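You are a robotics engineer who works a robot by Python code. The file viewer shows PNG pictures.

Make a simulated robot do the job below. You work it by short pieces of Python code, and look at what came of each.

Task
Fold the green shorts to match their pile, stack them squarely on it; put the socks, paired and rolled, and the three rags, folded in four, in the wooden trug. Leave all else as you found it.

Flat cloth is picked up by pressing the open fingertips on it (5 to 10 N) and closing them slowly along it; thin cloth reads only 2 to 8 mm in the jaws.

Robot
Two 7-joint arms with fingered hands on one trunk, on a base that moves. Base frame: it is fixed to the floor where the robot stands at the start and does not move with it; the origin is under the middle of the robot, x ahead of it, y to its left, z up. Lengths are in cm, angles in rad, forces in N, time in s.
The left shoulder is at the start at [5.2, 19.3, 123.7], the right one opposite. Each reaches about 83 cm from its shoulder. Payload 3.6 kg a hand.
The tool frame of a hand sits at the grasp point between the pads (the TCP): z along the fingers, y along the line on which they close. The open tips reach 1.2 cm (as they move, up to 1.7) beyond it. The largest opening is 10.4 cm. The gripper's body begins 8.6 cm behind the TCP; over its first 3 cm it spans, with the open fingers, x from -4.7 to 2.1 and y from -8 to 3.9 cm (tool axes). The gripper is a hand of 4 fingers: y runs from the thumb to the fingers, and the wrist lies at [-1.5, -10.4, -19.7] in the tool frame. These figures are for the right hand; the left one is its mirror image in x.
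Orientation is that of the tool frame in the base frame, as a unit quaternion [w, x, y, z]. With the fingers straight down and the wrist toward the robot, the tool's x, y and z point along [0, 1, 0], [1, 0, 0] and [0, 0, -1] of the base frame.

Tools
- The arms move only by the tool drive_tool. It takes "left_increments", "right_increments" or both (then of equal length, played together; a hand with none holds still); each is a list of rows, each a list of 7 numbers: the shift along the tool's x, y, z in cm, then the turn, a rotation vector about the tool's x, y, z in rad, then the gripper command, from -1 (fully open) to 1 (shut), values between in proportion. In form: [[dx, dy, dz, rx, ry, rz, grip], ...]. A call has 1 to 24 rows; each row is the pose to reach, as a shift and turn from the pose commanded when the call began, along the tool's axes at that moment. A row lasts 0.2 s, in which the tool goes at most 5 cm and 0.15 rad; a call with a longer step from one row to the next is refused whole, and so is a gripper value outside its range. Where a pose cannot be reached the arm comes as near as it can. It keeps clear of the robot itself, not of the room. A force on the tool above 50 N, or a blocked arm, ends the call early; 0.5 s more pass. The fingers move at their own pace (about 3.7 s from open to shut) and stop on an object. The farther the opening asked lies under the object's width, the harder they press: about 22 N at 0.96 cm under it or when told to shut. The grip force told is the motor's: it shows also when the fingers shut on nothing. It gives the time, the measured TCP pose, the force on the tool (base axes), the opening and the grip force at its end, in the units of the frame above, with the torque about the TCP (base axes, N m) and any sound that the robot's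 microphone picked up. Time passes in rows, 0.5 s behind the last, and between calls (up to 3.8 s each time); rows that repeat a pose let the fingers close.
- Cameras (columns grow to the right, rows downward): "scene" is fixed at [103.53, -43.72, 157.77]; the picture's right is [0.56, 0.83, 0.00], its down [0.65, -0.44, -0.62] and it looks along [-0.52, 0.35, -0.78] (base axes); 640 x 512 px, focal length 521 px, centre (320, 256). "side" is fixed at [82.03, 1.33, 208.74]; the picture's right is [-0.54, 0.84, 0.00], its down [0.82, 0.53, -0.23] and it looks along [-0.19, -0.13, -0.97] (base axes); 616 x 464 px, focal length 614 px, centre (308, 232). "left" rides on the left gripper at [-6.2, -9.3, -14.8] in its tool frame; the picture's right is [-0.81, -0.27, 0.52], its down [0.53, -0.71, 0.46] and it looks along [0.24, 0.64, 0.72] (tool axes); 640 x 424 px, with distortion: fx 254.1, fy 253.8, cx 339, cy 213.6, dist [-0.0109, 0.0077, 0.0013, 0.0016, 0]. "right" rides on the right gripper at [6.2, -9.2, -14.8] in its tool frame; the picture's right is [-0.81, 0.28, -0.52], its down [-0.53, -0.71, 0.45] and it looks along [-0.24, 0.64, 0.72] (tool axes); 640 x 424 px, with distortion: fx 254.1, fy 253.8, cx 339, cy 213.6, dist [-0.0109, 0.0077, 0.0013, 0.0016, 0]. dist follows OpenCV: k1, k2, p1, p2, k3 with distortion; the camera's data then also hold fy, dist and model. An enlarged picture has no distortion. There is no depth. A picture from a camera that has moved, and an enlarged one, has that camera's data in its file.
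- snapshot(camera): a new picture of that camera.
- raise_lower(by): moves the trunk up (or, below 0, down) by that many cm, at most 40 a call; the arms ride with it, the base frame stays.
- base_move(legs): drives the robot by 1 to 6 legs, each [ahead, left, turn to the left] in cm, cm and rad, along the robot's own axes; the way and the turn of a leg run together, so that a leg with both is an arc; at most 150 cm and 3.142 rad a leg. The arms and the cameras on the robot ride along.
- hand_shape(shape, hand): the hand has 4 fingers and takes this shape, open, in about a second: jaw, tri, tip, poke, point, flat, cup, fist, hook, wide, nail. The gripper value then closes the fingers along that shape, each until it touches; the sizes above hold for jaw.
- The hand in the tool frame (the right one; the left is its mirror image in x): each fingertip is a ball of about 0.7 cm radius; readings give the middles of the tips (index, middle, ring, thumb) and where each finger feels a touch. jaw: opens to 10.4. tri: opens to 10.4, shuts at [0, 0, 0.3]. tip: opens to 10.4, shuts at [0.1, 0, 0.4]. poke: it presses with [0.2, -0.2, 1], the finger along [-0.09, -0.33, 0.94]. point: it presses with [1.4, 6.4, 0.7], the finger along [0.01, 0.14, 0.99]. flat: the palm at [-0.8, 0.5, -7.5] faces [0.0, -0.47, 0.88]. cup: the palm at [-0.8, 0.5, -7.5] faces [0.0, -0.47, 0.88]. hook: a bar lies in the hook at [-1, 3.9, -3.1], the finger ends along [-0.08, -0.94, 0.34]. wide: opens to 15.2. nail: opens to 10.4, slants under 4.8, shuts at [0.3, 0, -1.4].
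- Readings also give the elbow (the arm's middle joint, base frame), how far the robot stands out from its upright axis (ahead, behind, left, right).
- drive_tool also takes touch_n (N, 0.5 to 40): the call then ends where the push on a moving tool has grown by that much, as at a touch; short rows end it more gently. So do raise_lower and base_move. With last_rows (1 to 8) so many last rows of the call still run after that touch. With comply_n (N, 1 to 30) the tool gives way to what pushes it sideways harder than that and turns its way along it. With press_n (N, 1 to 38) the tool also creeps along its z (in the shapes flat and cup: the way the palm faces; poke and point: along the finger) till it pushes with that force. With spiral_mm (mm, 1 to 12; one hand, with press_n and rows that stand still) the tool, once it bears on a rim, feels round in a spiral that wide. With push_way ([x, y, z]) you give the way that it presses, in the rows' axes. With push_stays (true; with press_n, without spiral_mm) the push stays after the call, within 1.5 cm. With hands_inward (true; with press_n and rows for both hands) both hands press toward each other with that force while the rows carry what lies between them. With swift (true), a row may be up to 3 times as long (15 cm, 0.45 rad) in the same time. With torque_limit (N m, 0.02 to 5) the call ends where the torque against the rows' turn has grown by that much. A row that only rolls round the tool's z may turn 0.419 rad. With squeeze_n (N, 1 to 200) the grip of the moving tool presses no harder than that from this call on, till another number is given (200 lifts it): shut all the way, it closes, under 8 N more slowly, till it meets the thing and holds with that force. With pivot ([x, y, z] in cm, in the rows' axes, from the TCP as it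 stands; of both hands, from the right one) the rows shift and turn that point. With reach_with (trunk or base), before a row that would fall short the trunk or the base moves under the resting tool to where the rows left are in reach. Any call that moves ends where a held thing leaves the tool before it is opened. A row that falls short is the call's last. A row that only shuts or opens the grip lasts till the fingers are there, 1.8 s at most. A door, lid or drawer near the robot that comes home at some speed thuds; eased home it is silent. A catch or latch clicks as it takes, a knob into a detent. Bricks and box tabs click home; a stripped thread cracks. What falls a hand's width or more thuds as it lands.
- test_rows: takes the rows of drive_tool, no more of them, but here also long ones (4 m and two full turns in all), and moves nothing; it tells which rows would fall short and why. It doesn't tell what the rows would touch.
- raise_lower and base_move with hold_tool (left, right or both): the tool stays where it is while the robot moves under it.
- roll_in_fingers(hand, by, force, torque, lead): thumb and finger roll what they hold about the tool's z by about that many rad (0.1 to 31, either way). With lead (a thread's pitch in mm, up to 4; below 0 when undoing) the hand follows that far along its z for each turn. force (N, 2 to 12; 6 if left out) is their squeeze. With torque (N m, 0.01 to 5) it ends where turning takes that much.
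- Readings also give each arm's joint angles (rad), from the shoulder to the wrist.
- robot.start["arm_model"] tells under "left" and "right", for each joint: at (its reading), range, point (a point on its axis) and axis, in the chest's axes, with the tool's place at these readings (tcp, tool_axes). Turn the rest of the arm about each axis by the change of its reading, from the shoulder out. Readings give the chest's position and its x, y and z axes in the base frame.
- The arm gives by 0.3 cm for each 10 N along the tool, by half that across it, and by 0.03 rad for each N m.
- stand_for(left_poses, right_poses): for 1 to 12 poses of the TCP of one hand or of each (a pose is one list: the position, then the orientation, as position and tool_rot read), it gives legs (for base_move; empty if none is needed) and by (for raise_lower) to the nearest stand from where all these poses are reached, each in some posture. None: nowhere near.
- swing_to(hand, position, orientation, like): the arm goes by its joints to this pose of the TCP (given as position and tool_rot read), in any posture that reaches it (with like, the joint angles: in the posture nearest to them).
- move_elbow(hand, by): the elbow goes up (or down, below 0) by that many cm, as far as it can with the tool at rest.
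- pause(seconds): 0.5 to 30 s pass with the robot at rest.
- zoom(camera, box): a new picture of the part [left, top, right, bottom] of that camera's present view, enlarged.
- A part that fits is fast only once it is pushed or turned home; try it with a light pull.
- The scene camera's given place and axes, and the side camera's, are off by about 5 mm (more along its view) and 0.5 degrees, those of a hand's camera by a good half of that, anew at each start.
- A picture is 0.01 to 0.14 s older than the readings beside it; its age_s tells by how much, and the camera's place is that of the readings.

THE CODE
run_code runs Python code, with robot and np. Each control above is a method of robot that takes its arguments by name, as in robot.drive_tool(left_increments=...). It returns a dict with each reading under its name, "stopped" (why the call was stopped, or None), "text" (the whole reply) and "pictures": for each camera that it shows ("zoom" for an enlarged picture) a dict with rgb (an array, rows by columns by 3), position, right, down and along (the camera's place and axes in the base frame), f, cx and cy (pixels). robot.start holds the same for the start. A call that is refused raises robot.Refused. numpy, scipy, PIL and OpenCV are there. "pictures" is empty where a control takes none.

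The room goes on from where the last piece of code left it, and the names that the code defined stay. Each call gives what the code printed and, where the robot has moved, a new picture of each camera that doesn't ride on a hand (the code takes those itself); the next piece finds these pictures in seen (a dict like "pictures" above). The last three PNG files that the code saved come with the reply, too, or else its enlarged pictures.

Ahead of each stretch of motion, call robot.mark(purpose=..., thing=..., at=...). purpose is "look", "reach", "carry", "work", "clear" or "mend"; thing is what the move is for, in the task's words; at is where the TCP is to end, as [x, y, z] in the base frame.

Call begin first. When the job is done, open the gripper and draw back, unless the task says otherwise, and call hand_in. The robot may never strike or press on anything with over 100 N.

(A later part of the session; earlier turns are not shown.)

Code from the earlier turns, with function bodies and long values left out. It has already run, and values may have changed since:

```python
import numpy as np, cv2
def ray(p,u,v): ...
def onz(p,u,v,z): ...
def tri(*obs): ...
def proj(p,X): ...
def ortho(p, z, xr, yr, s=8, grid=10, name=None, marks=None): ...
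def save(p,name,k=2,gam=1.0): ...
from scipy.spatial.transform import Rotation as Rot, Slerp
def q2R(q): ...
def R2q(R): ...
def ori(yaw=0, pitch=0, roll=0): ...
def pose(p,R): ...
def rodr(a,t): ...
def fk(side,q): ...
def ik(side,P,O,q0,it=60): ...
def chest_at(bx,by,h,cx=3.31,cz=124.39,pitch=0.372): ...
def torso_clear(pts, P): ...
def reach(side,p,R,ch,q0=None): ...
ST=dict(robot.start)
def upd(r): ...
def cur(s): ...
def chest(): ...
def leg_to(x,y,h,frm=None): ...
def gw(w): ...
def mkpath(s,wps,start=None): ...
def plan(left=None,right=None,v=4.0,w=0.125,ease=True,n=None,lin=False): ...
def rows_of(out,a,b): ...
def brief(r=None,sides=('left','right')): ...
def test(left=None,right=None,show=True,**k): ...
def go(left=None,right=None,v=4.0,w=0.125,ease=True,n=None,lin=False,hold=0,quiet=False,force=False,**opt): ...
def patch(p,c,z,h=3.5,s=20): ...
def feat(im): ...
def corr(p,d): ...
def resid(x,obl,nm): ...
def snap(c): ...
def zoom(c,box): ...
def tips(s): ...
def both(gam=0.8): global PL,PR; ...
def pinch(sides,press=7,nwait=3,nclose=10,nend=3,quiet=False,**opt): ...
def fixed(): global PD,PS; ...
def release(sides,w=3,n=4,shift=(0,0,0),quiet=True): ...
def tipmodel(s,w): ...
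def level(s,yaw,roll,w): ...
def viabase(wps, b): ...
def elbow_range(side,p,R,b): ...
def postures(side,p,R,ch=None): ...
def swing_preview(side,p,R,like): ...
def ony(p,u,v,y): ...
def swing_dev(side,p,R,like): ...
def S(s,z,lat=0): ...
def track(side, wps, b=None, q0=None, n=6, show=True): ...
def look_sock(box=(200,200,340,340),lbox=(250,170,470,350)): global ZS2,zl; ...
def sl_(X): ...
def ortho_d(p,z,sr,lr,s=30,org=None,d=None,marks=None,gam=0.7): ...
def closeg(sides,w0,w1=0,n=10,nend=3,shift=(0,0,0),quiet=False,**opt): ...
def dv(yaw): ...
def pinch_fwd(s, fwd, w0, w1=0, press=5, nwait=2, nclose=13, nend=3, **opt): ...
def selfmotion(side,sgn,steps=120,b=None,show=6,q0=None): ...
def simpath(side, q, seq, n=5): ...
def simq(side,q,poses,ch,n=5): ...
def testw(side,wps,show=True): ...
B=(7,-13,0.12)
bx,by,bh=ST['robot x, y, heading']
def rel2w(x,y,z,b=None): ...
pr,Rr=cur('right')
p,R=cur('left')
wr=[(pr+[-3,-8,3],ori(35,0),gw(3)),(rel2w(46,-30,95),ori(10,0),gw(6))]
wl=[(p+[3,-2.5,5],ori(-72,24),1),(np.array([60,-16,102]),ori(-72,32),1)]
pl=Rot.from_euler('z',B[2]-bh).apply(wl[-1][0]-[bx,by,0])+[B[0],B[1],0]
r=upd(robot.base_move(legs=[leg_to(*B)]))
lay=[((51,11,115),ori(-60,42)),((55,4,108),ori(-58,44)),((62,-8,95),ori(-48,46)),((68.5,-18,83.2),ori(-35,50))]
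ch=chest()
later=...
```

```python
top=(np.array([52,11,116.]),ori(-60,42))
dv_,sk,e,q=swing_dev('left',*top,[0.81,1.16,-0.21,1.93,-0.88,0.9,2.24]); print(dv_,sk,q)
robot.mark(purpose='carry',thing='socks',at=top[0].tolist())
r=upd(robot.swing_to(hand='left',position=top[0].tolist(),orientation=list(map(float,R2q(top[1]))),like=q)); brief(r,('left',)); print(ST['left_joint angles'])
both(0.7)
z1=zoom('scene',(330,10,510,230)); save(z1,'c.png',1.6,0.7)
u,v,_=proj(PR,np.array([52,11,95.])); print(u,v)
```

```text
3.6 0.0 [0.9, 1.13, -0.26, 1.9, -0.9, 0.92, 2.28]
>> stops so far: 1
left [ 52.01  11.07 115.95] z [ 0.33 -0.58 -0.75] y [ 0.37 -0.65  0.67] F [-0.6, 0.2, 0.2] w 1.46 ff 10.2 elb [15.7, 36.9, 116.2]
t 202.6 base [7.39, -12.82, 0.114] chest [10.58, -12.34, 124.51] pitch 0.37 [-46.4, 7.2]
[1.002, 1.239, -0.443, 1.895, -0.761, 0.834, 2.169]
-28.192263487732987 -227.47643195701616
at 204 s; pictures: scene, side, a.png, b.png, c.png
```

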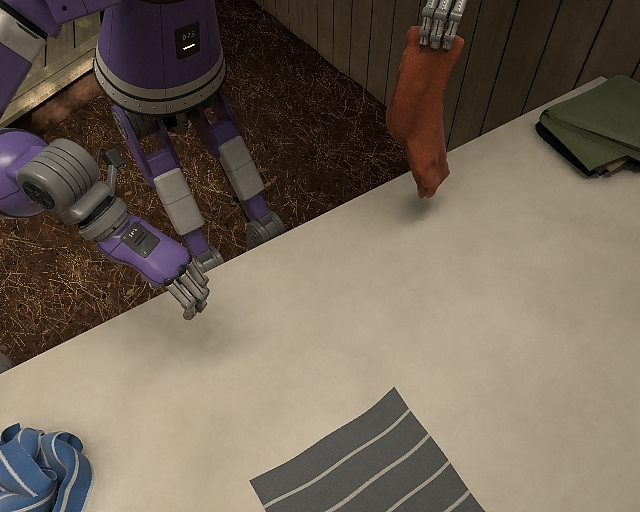

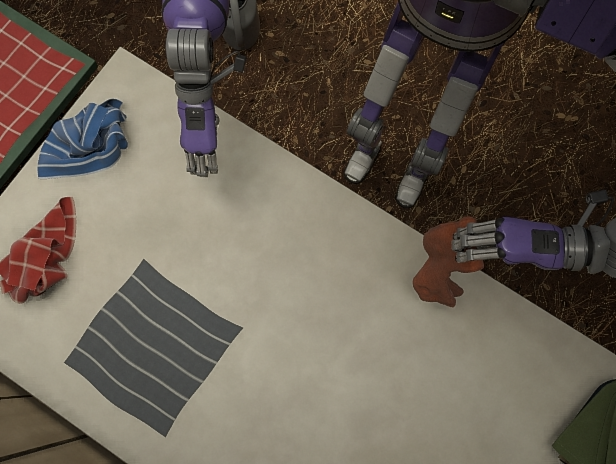

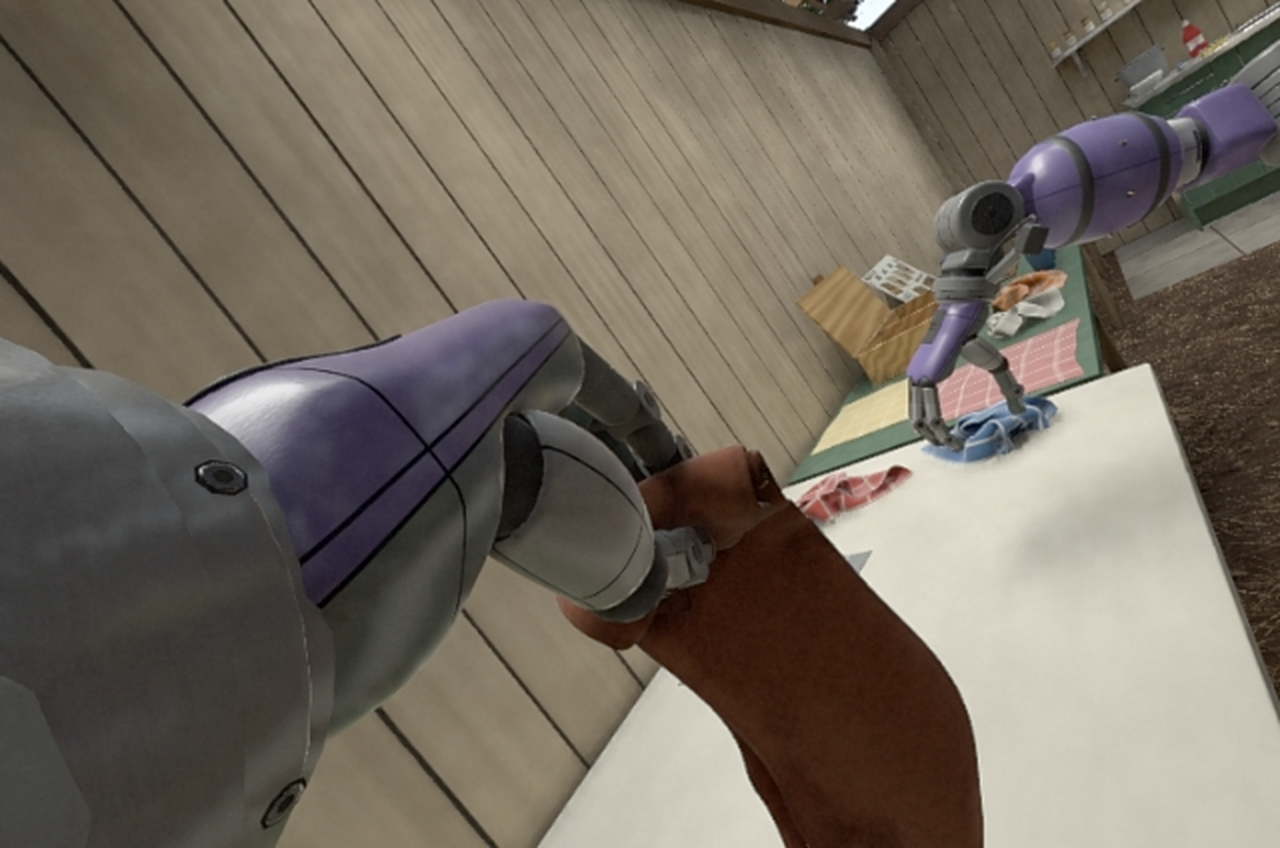

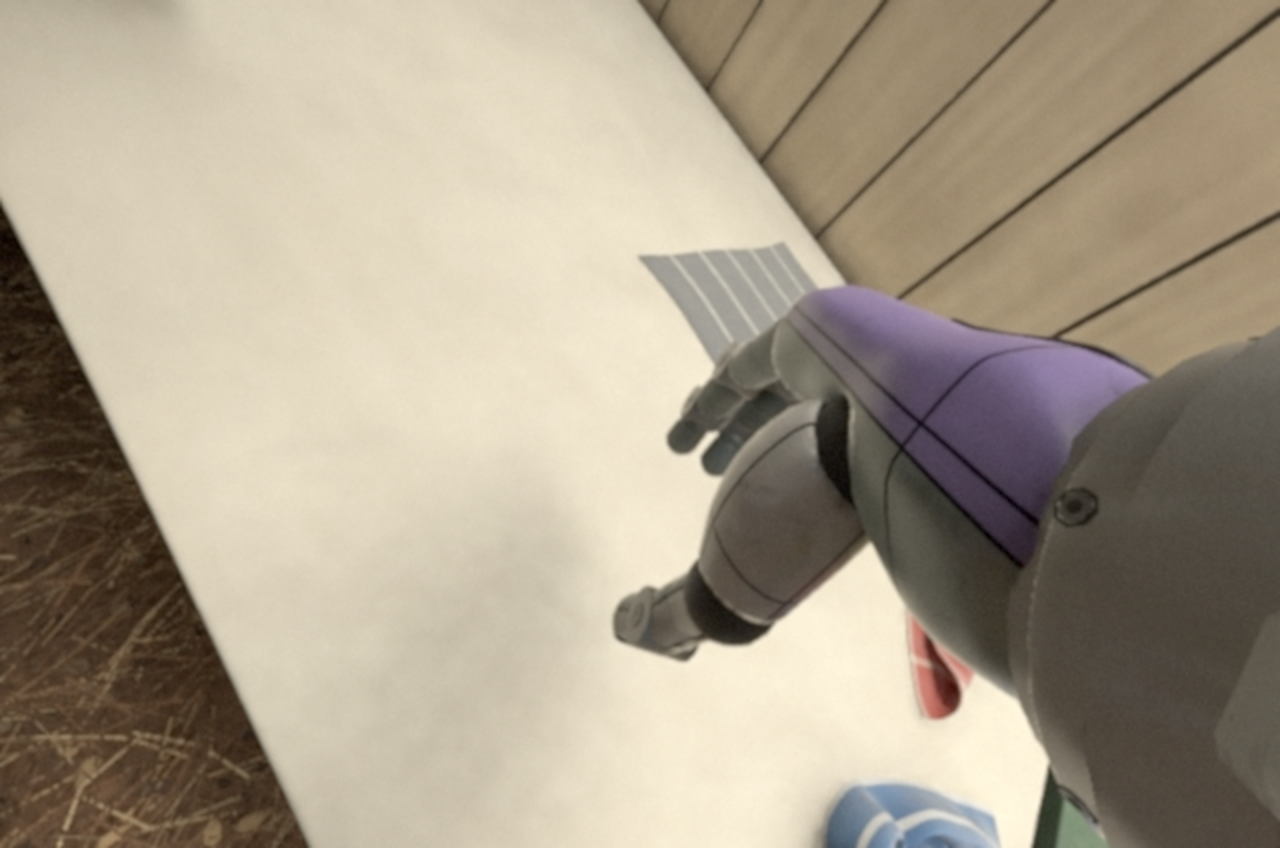

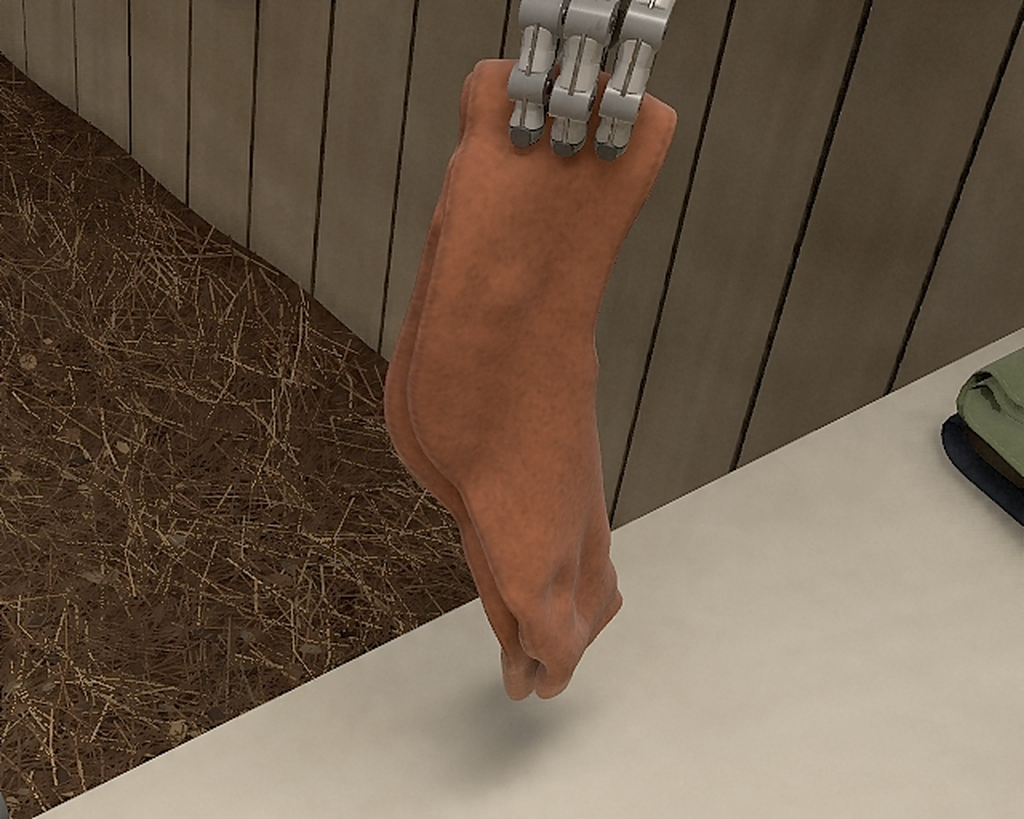

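```python
z1=zoom('scene',(385,120,475,210)); save(z1,'a.png',1.6,0.6)
z3=zoom('side',(400,220,500,320)); save(z3,'b.png',1.6,0.6)
z2=zoom('left',(320,280,560,424)); save(z2,'c.png',1.6,0.5)
```

```text
at 206 s; pictures: a.png, b.png, c.png
```

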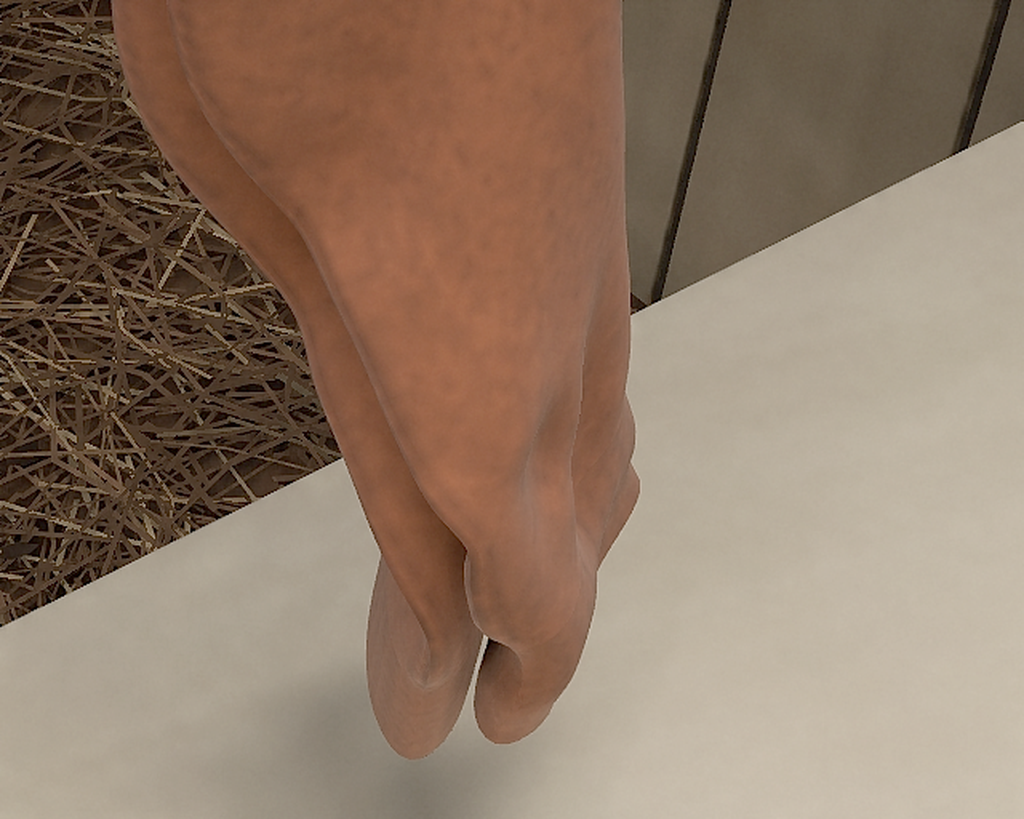

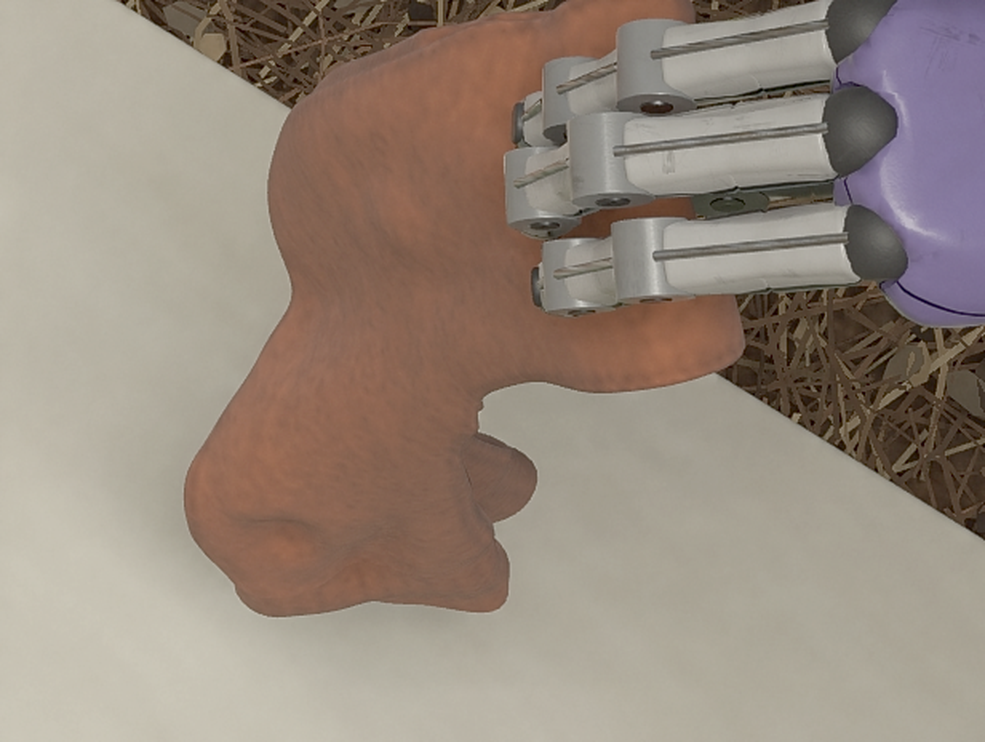

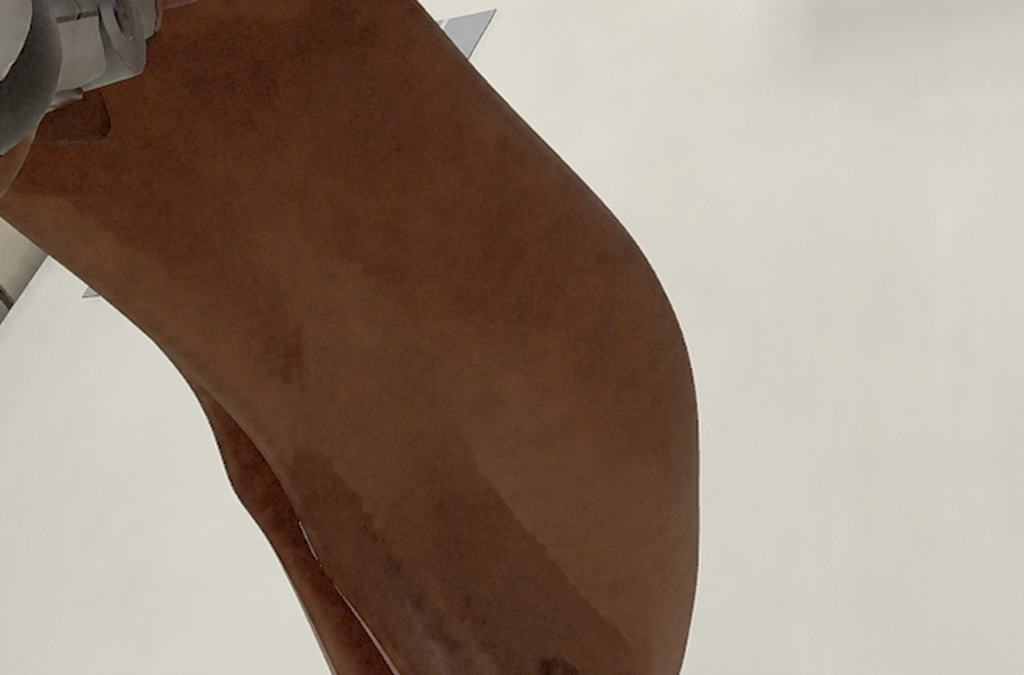

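```python
print(tri((z1,505/1.6,735/1.6),(z3,270/1.6,605/1.6)),tri((z1,636/1.6,490/1.6),(z3,505/1.6,600/1.6)))
w1=[((56,10.5,112.5),ori(-60,42),1),((61,9.5,107.5),ori(-53,43),1),((66,7.5,101),ori(-36,44),1)]
track('left',w1+[((77,2,83.3),ori(0,50))]); testw('left',w1+[((77,2,83.3),ori(0,50))])
robot.mark(purpose='carry',thing='socks',at=list(w1[-1][0]))
r=go(left=w1,v=2.2); print(ST['left_joint angles'])
z1=zoom('scene',(370,90,550,270)); save(z1,'a.png',1.6,0.6)
z3=zoom('side',(330,220,490,380)); save(z3,'b.png',1.6,0.6)
```

```text
(array([57.45, 12.69, 86.09]), [0.21, 0.21]) (array([54.73, 17.79, 88.46]), [0.16, 0.16])
[ 56.  10. 112.] err 0.0 [ 1.07  1.08 -0.53  1.75 -0.85  0.87  2.12] elb [ 19.  35. 113.] marg 0.76
[ 61.  10. 108.] err 0.0 [ 1.06  0.96 -0.6   1.65 -0.97  0.73  2.09] elb [ 21.  33. 110.] marg 0.86
[ 66.   8. 101.] err 0.0 [ 1.07  0.89 -0.85  1.66 -1.29  0.25  2.35] elb [ 23.  32. 109.] marg 0.65
[77.  2. 83.] err 0.0 [ 1.23  0.23 -1.48  0.8  -1.11 -0.71  2.37] elb [ 33.  14. 104.] marg 0.63
every row is in reach
>> left joints allow a turn about the tool's z of: [4.887, 0.0]
>> stops so far: 1
left [ 66.05   7.41 101.11] z [ 0.56 -0.41 -0.72] y [ 0.58 -0.42  0.7 ] F [-0.3, 0.0, 0.3] w 1.44 ff 9.9 elb [22.8, 31.5, 108.8]
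t 208.6 base [7.39, -12.82, 0.114] chest [10.58, -12.34, 124.51] pitch 0.37 [-46.4, 7.2]
[1.072, 0.894, -0.853, 1.656, -1.257, 0.246, 2.321]
at 209 s; pictures: scene, side, a.png, b.png
```

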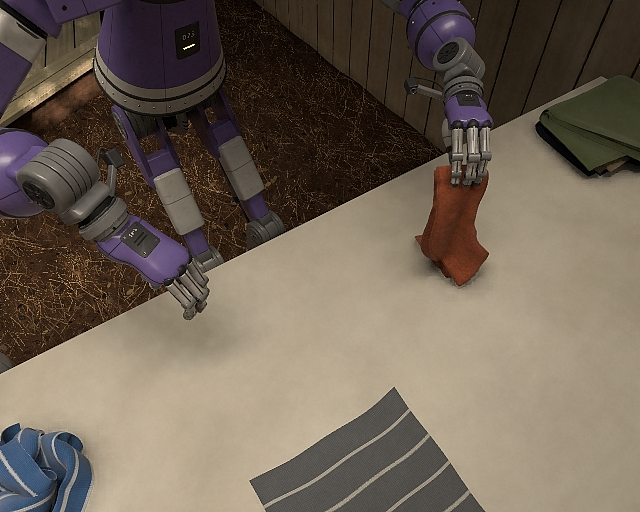

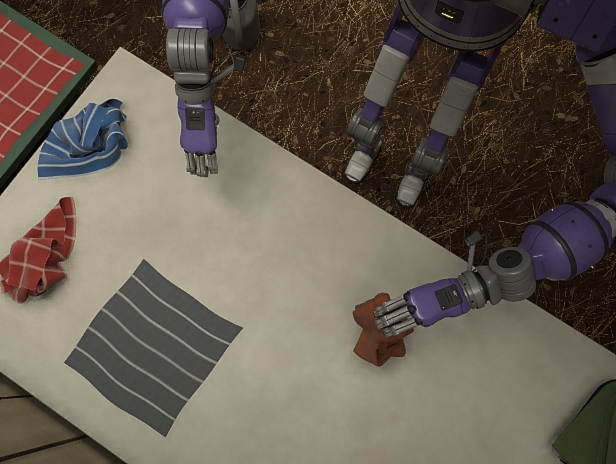

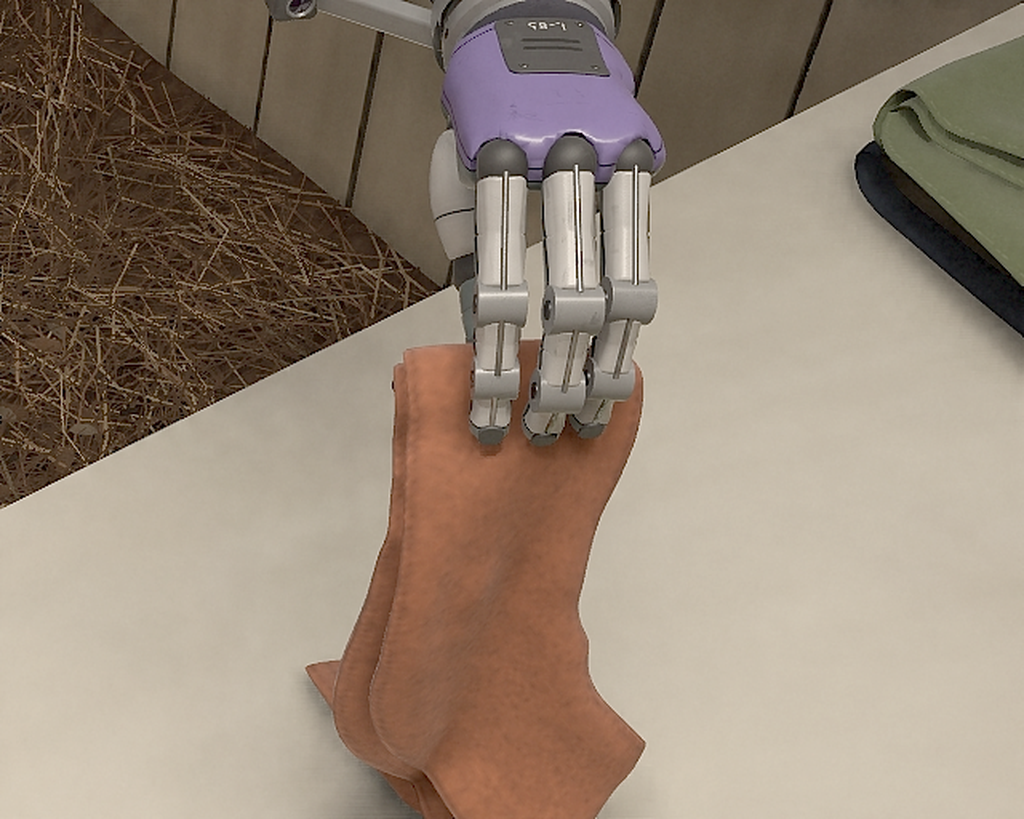

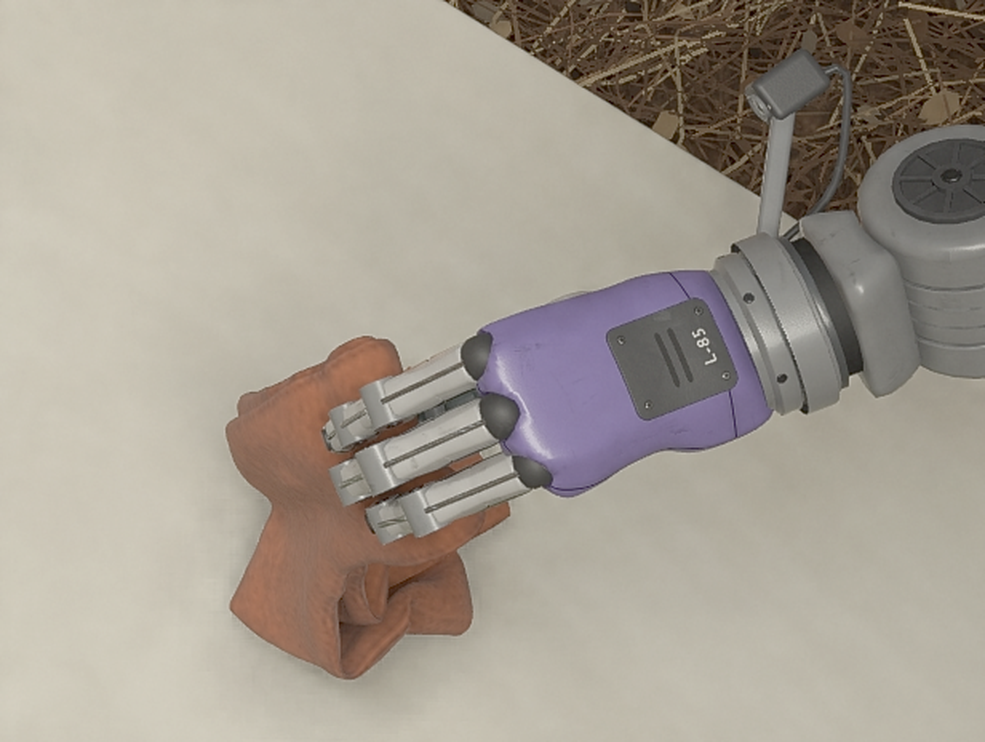

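```python
PL=snap('left'); save(PL,'c.png',2,0.6)
p,R=cur('left')
robot.mark(purpose='carry',thing='socks',at=(p+[12,-1,0]).tolist())
r=upd(robot.base_move(legs=[leg_to(19.4,-14,0.114)])); brief(r)
z1=zoom('scene',(390,150,570,330)); save(z1,'a.png',1.6,0.6)
z3=zoom('side',(300,260,460,420)); save(z3,'b.png',1.6,0.6)
PL=snap('left'); save(PL,'c.png',2,0.6)
```

```text
>> stops so far: 1
left [ 78.     6.04 101.03] z [ 0.56 -0.42 -0.72] y [ 0.58 -0.42  0.7 ] F [0.5, 0.1, 0.1] w 1.44 ff 10.0 elb [34.7, 30.2, 108.8]
right [ 68.21 -38.5   95.27] z [ 0. -0. -1.] y [0.85 0.52 0.  ] F [0.2, -0.1, 0.1] w 5.89 ff 0.1 elb [35.0, -58.0, 107.7]
t 213.1 base [19.34, -14.0, 0.109] chest [22.55, -13.63, 124.51] pitch 0.371 [-46.5, 7.1]
at 214 s; pictures: scene, side, a.png, b.png, c.png
```

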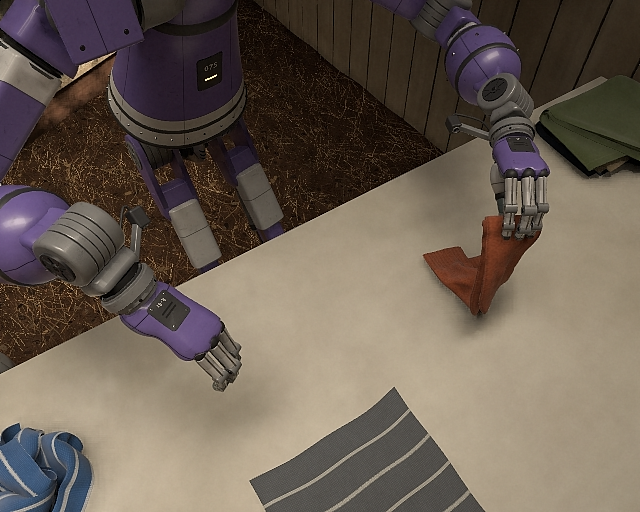

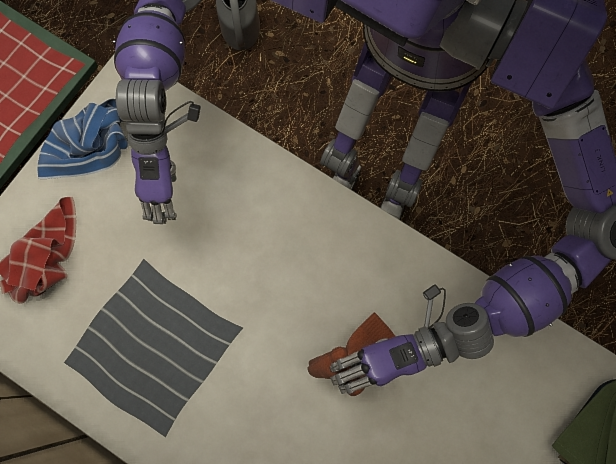

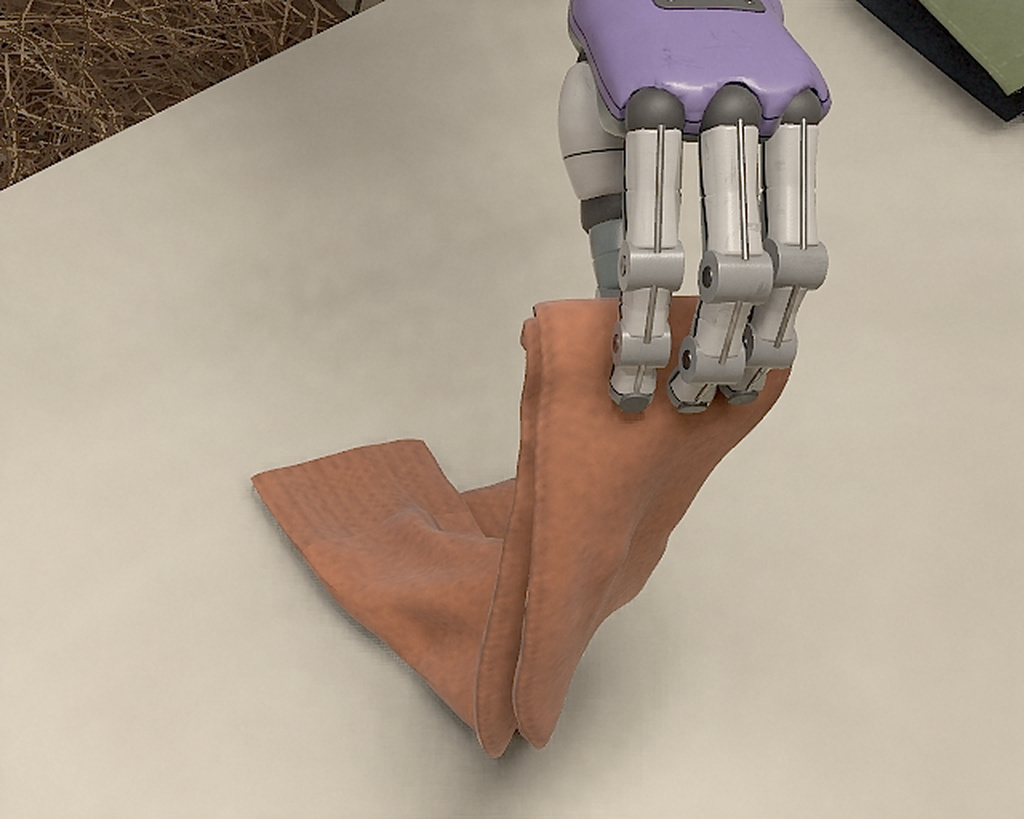

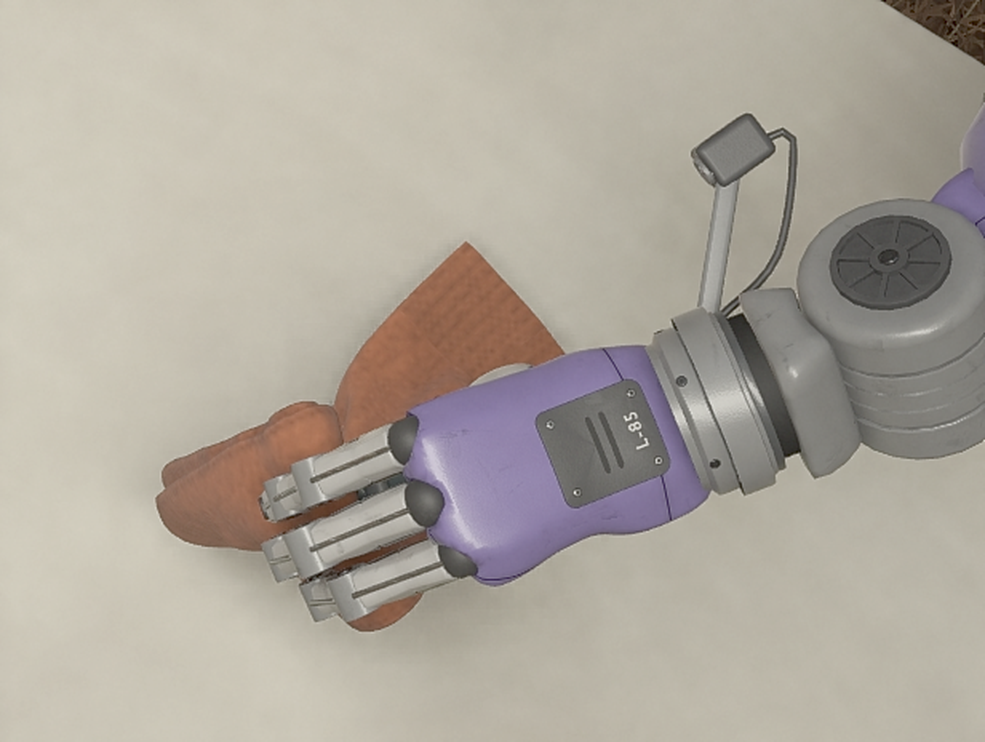

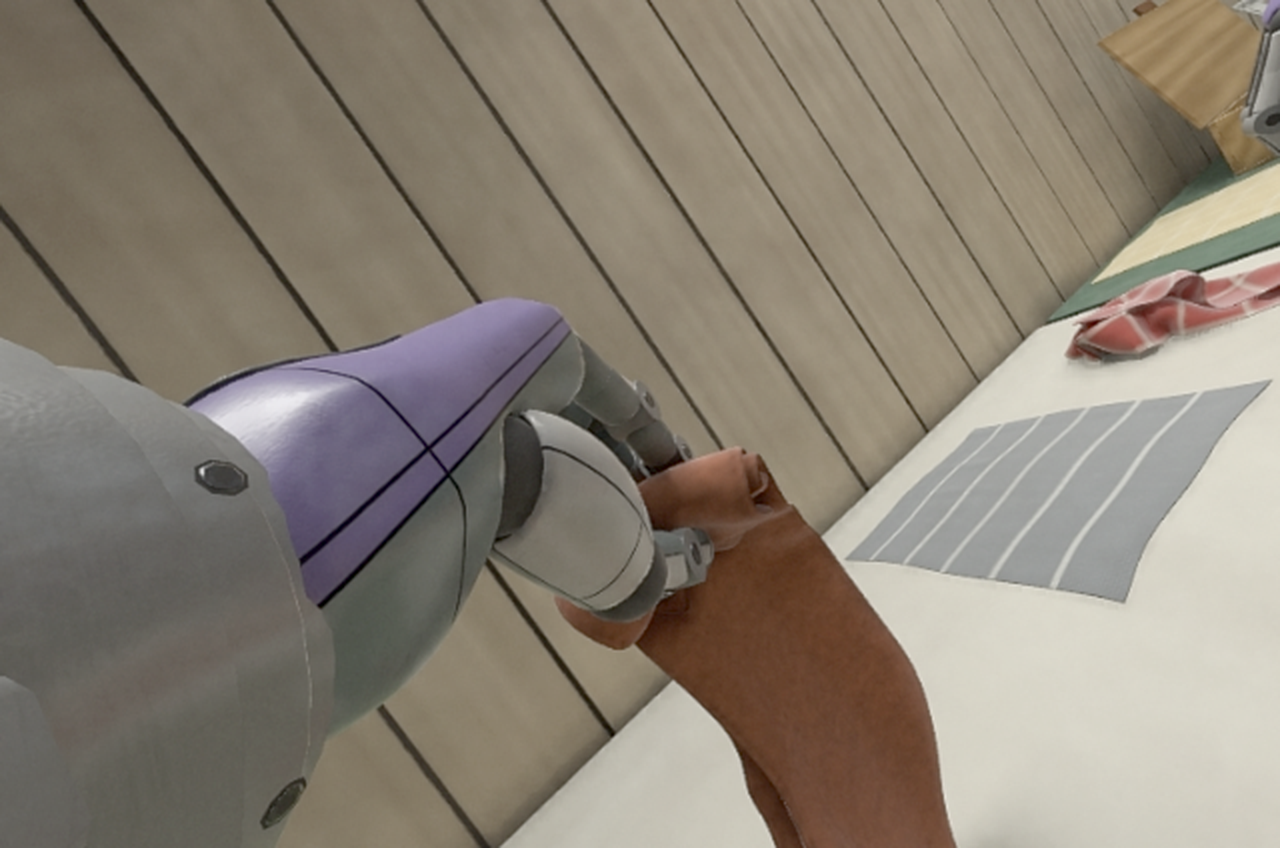

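```python
z1=zoom('scene',(410,220,520,330)); save(z1,'a.png',1.6,0.6)
ortho(z1,80.5,(58,88),(-6,26),s=28,grid=5,name='b.png')
z3=zoom('side',(300,295,420,405)); ortho(z3,80.5,(58,88),(-6,26),s=28,grid=5,name='c.png');
PR=snap('right'); print(proj(PR,np.array([70,10,81.])))
```

```text
(np.float64(110.63295327956223), np.float64(-3.4268049341243625), np.float64(36.25351171557829))
at 214 s; pictures: a.png, b.png, c.png
```

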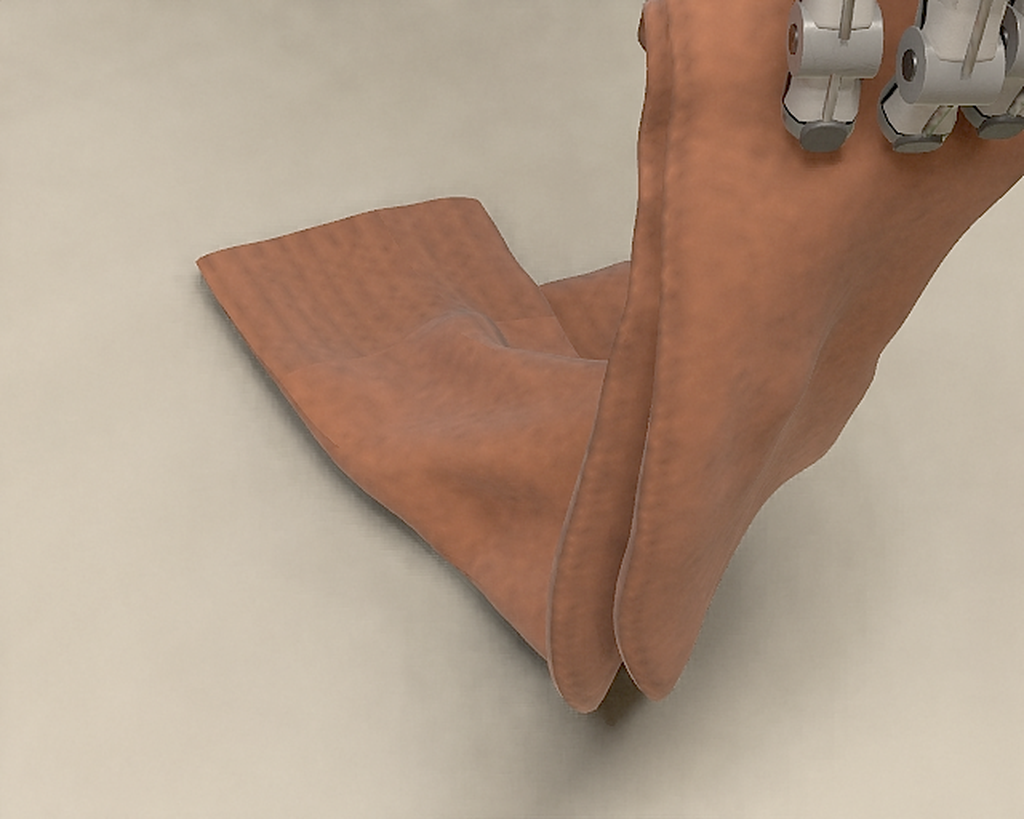

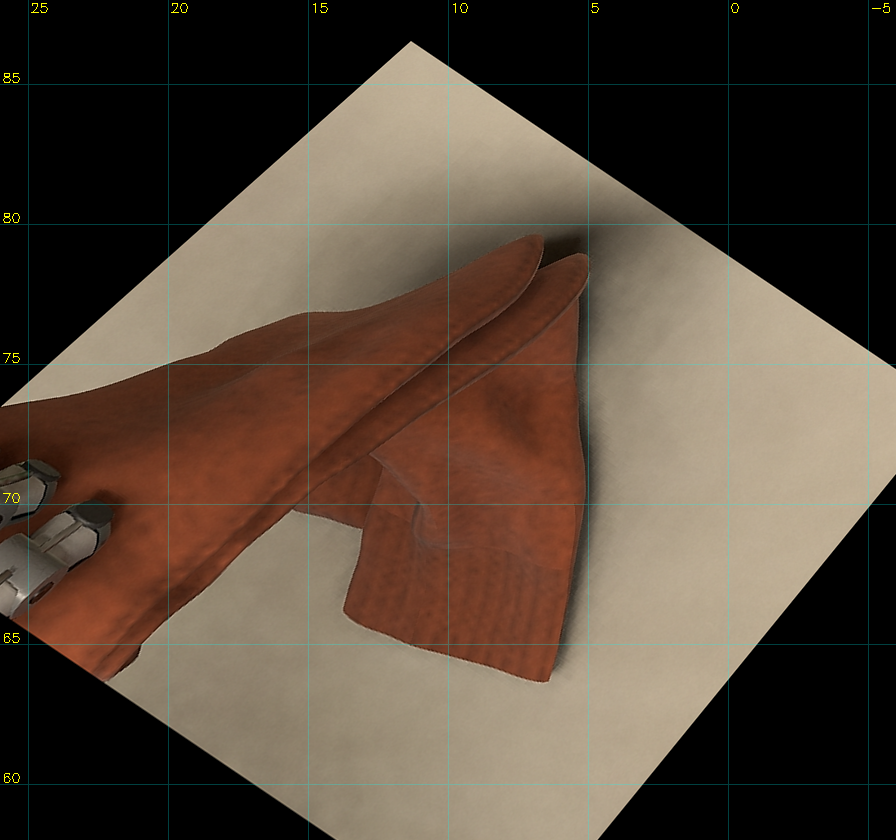

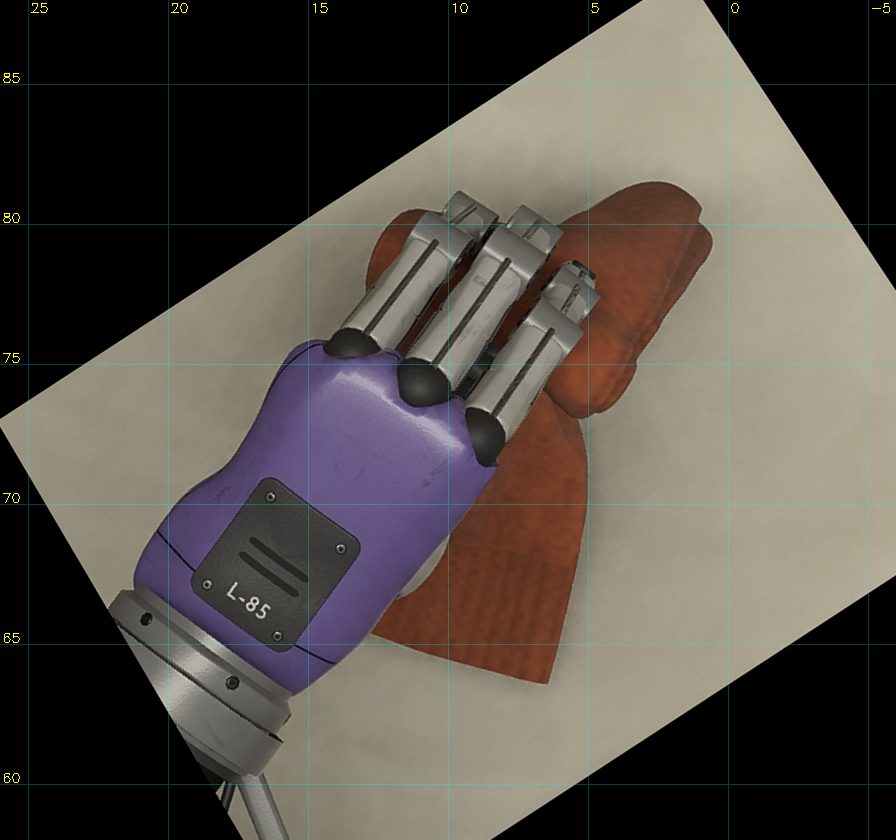

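```python
p,R=cur('left')
w1=[((83.5,7,97),ori(-18,45),1),((90,9.5,90.5),ori(8,47),1),((95.5,12,83.6),ori(26,50),1)]
for B in [(27.5,-15,0.11),(28,-18,0.2),(29,-20,0.3)]:
    print(B,end=' '); testw('left',viabase([(p,R)]+w1,B))
B=(28,-16,0.15)
robot.mark(purpose='carry',thing='socks',at=p.tolist())
r=upd(robot.base_move(legs=[leg_to(*B)],hold_tool='left')); brief(r); print(ST['left_joint angles'])
track('left',w1); test(left=w1)
```

```text
(27.5, -15, 0.11) every row is in reach
(28, -18, 0.2) every row is in reach
(29, -20, 0.3) every row is in reach
>> stops so far: 1
left [ 78.11   6.06 101.07] z [ 0.56 -0.41 -0.72] y [ 0.58 -0.42  0.7 ] F [-0.1, 0.4, -0.3] w 1.44 ff 10.1 elb [35.8, 32.0, 110.9]
right [ 77.89 -38.4   95.33] z [ 0.01 -0.   -1.  ] y [0.83 0.56 0.  ] F [0.2, 0.0, 0.0] w 5.89 ff 0.0 elb [45.6, -59.2, 107.7]
t 216.8 base [28.07, -16.05, 0.153] chest [31.26, -15.35, 124.51] pitch 0.37 [-46.5, 7.1]
[0.894, 1.101, -0.81, 1.939, -1.201, 0.141, 2.304]
[84.  7. 97.] err 0.0 [ 1.38  1.03 -1.53  1.86 -0.79 -0.46  2.05] elb [ 42.  31. 114.] marg 0.66
[90. 10. 90.] err 0.0 [ 1.29  0.69 -1.53  1.53 -0.67 -0.93  1.97] elb [ 48.  25. 108.] marg 0.98
[96. 12. 84.] err 0.0 [ 1.23  0.27 -1.49  0.82 -0.76 -1.02  2.17] elb [ 53.  13. 104.] marg 0.67
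N 10 | every row is in reach
at 217 s; pictures: scene, side
```

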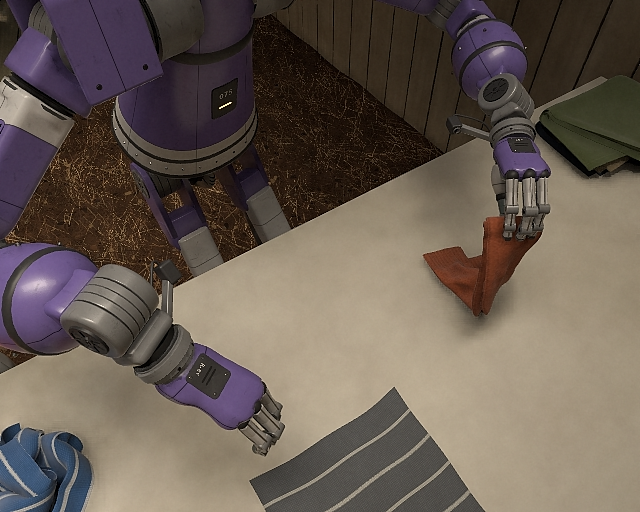

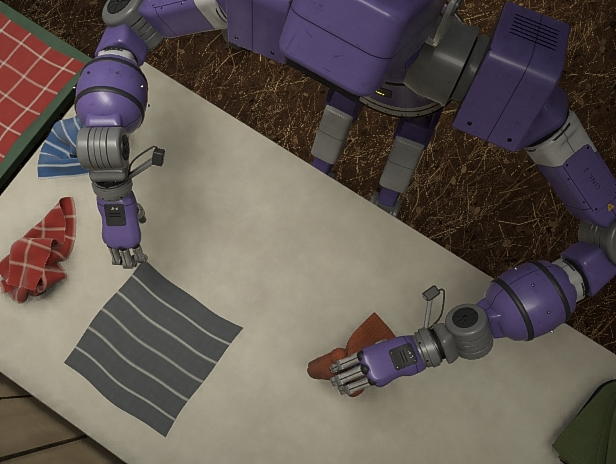

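```python
robot.mark(purpose='carry',thing='socks',at=list(w1[-1][0]))
r=go(left=w1,v=2.3); print(ST['left_joint angles'])
z1=zoom('scene',(420,230,640,430)); save(z1,'a.png',1.6,0.6)
z3=zoom('side',(270,300,440,464)); ortho(z3,80.5,(60,104),(-8,28),s=20,grid=5,name='b.png')
PL=snap('left'); save(PL,'c.png',2,0.6)
```

```text
>> left joints allow a turn about the tool's z of: [2.793, -0.698]
>> stops so far: 1
left [95.49 12.01 83.58] z [ 0.69  0.34 -0.64] y [0.58 0.28 0.77] F [0.4, 0.4, -0.1] w 1.42 ff 9.9 elb [53.0, 13.1, 104.3]
t 220.5 base [28.08, -16.05, 0.153] chest [31.24, -15.34, 124.54] pitch 0.369 [-46.5, 7.1]
[1.253, 0.272, -1.536, 0.82, -0.721, -1.028, 2.187]
at 221 s; pictures: scene, side, a.png, b.png, c.png
```

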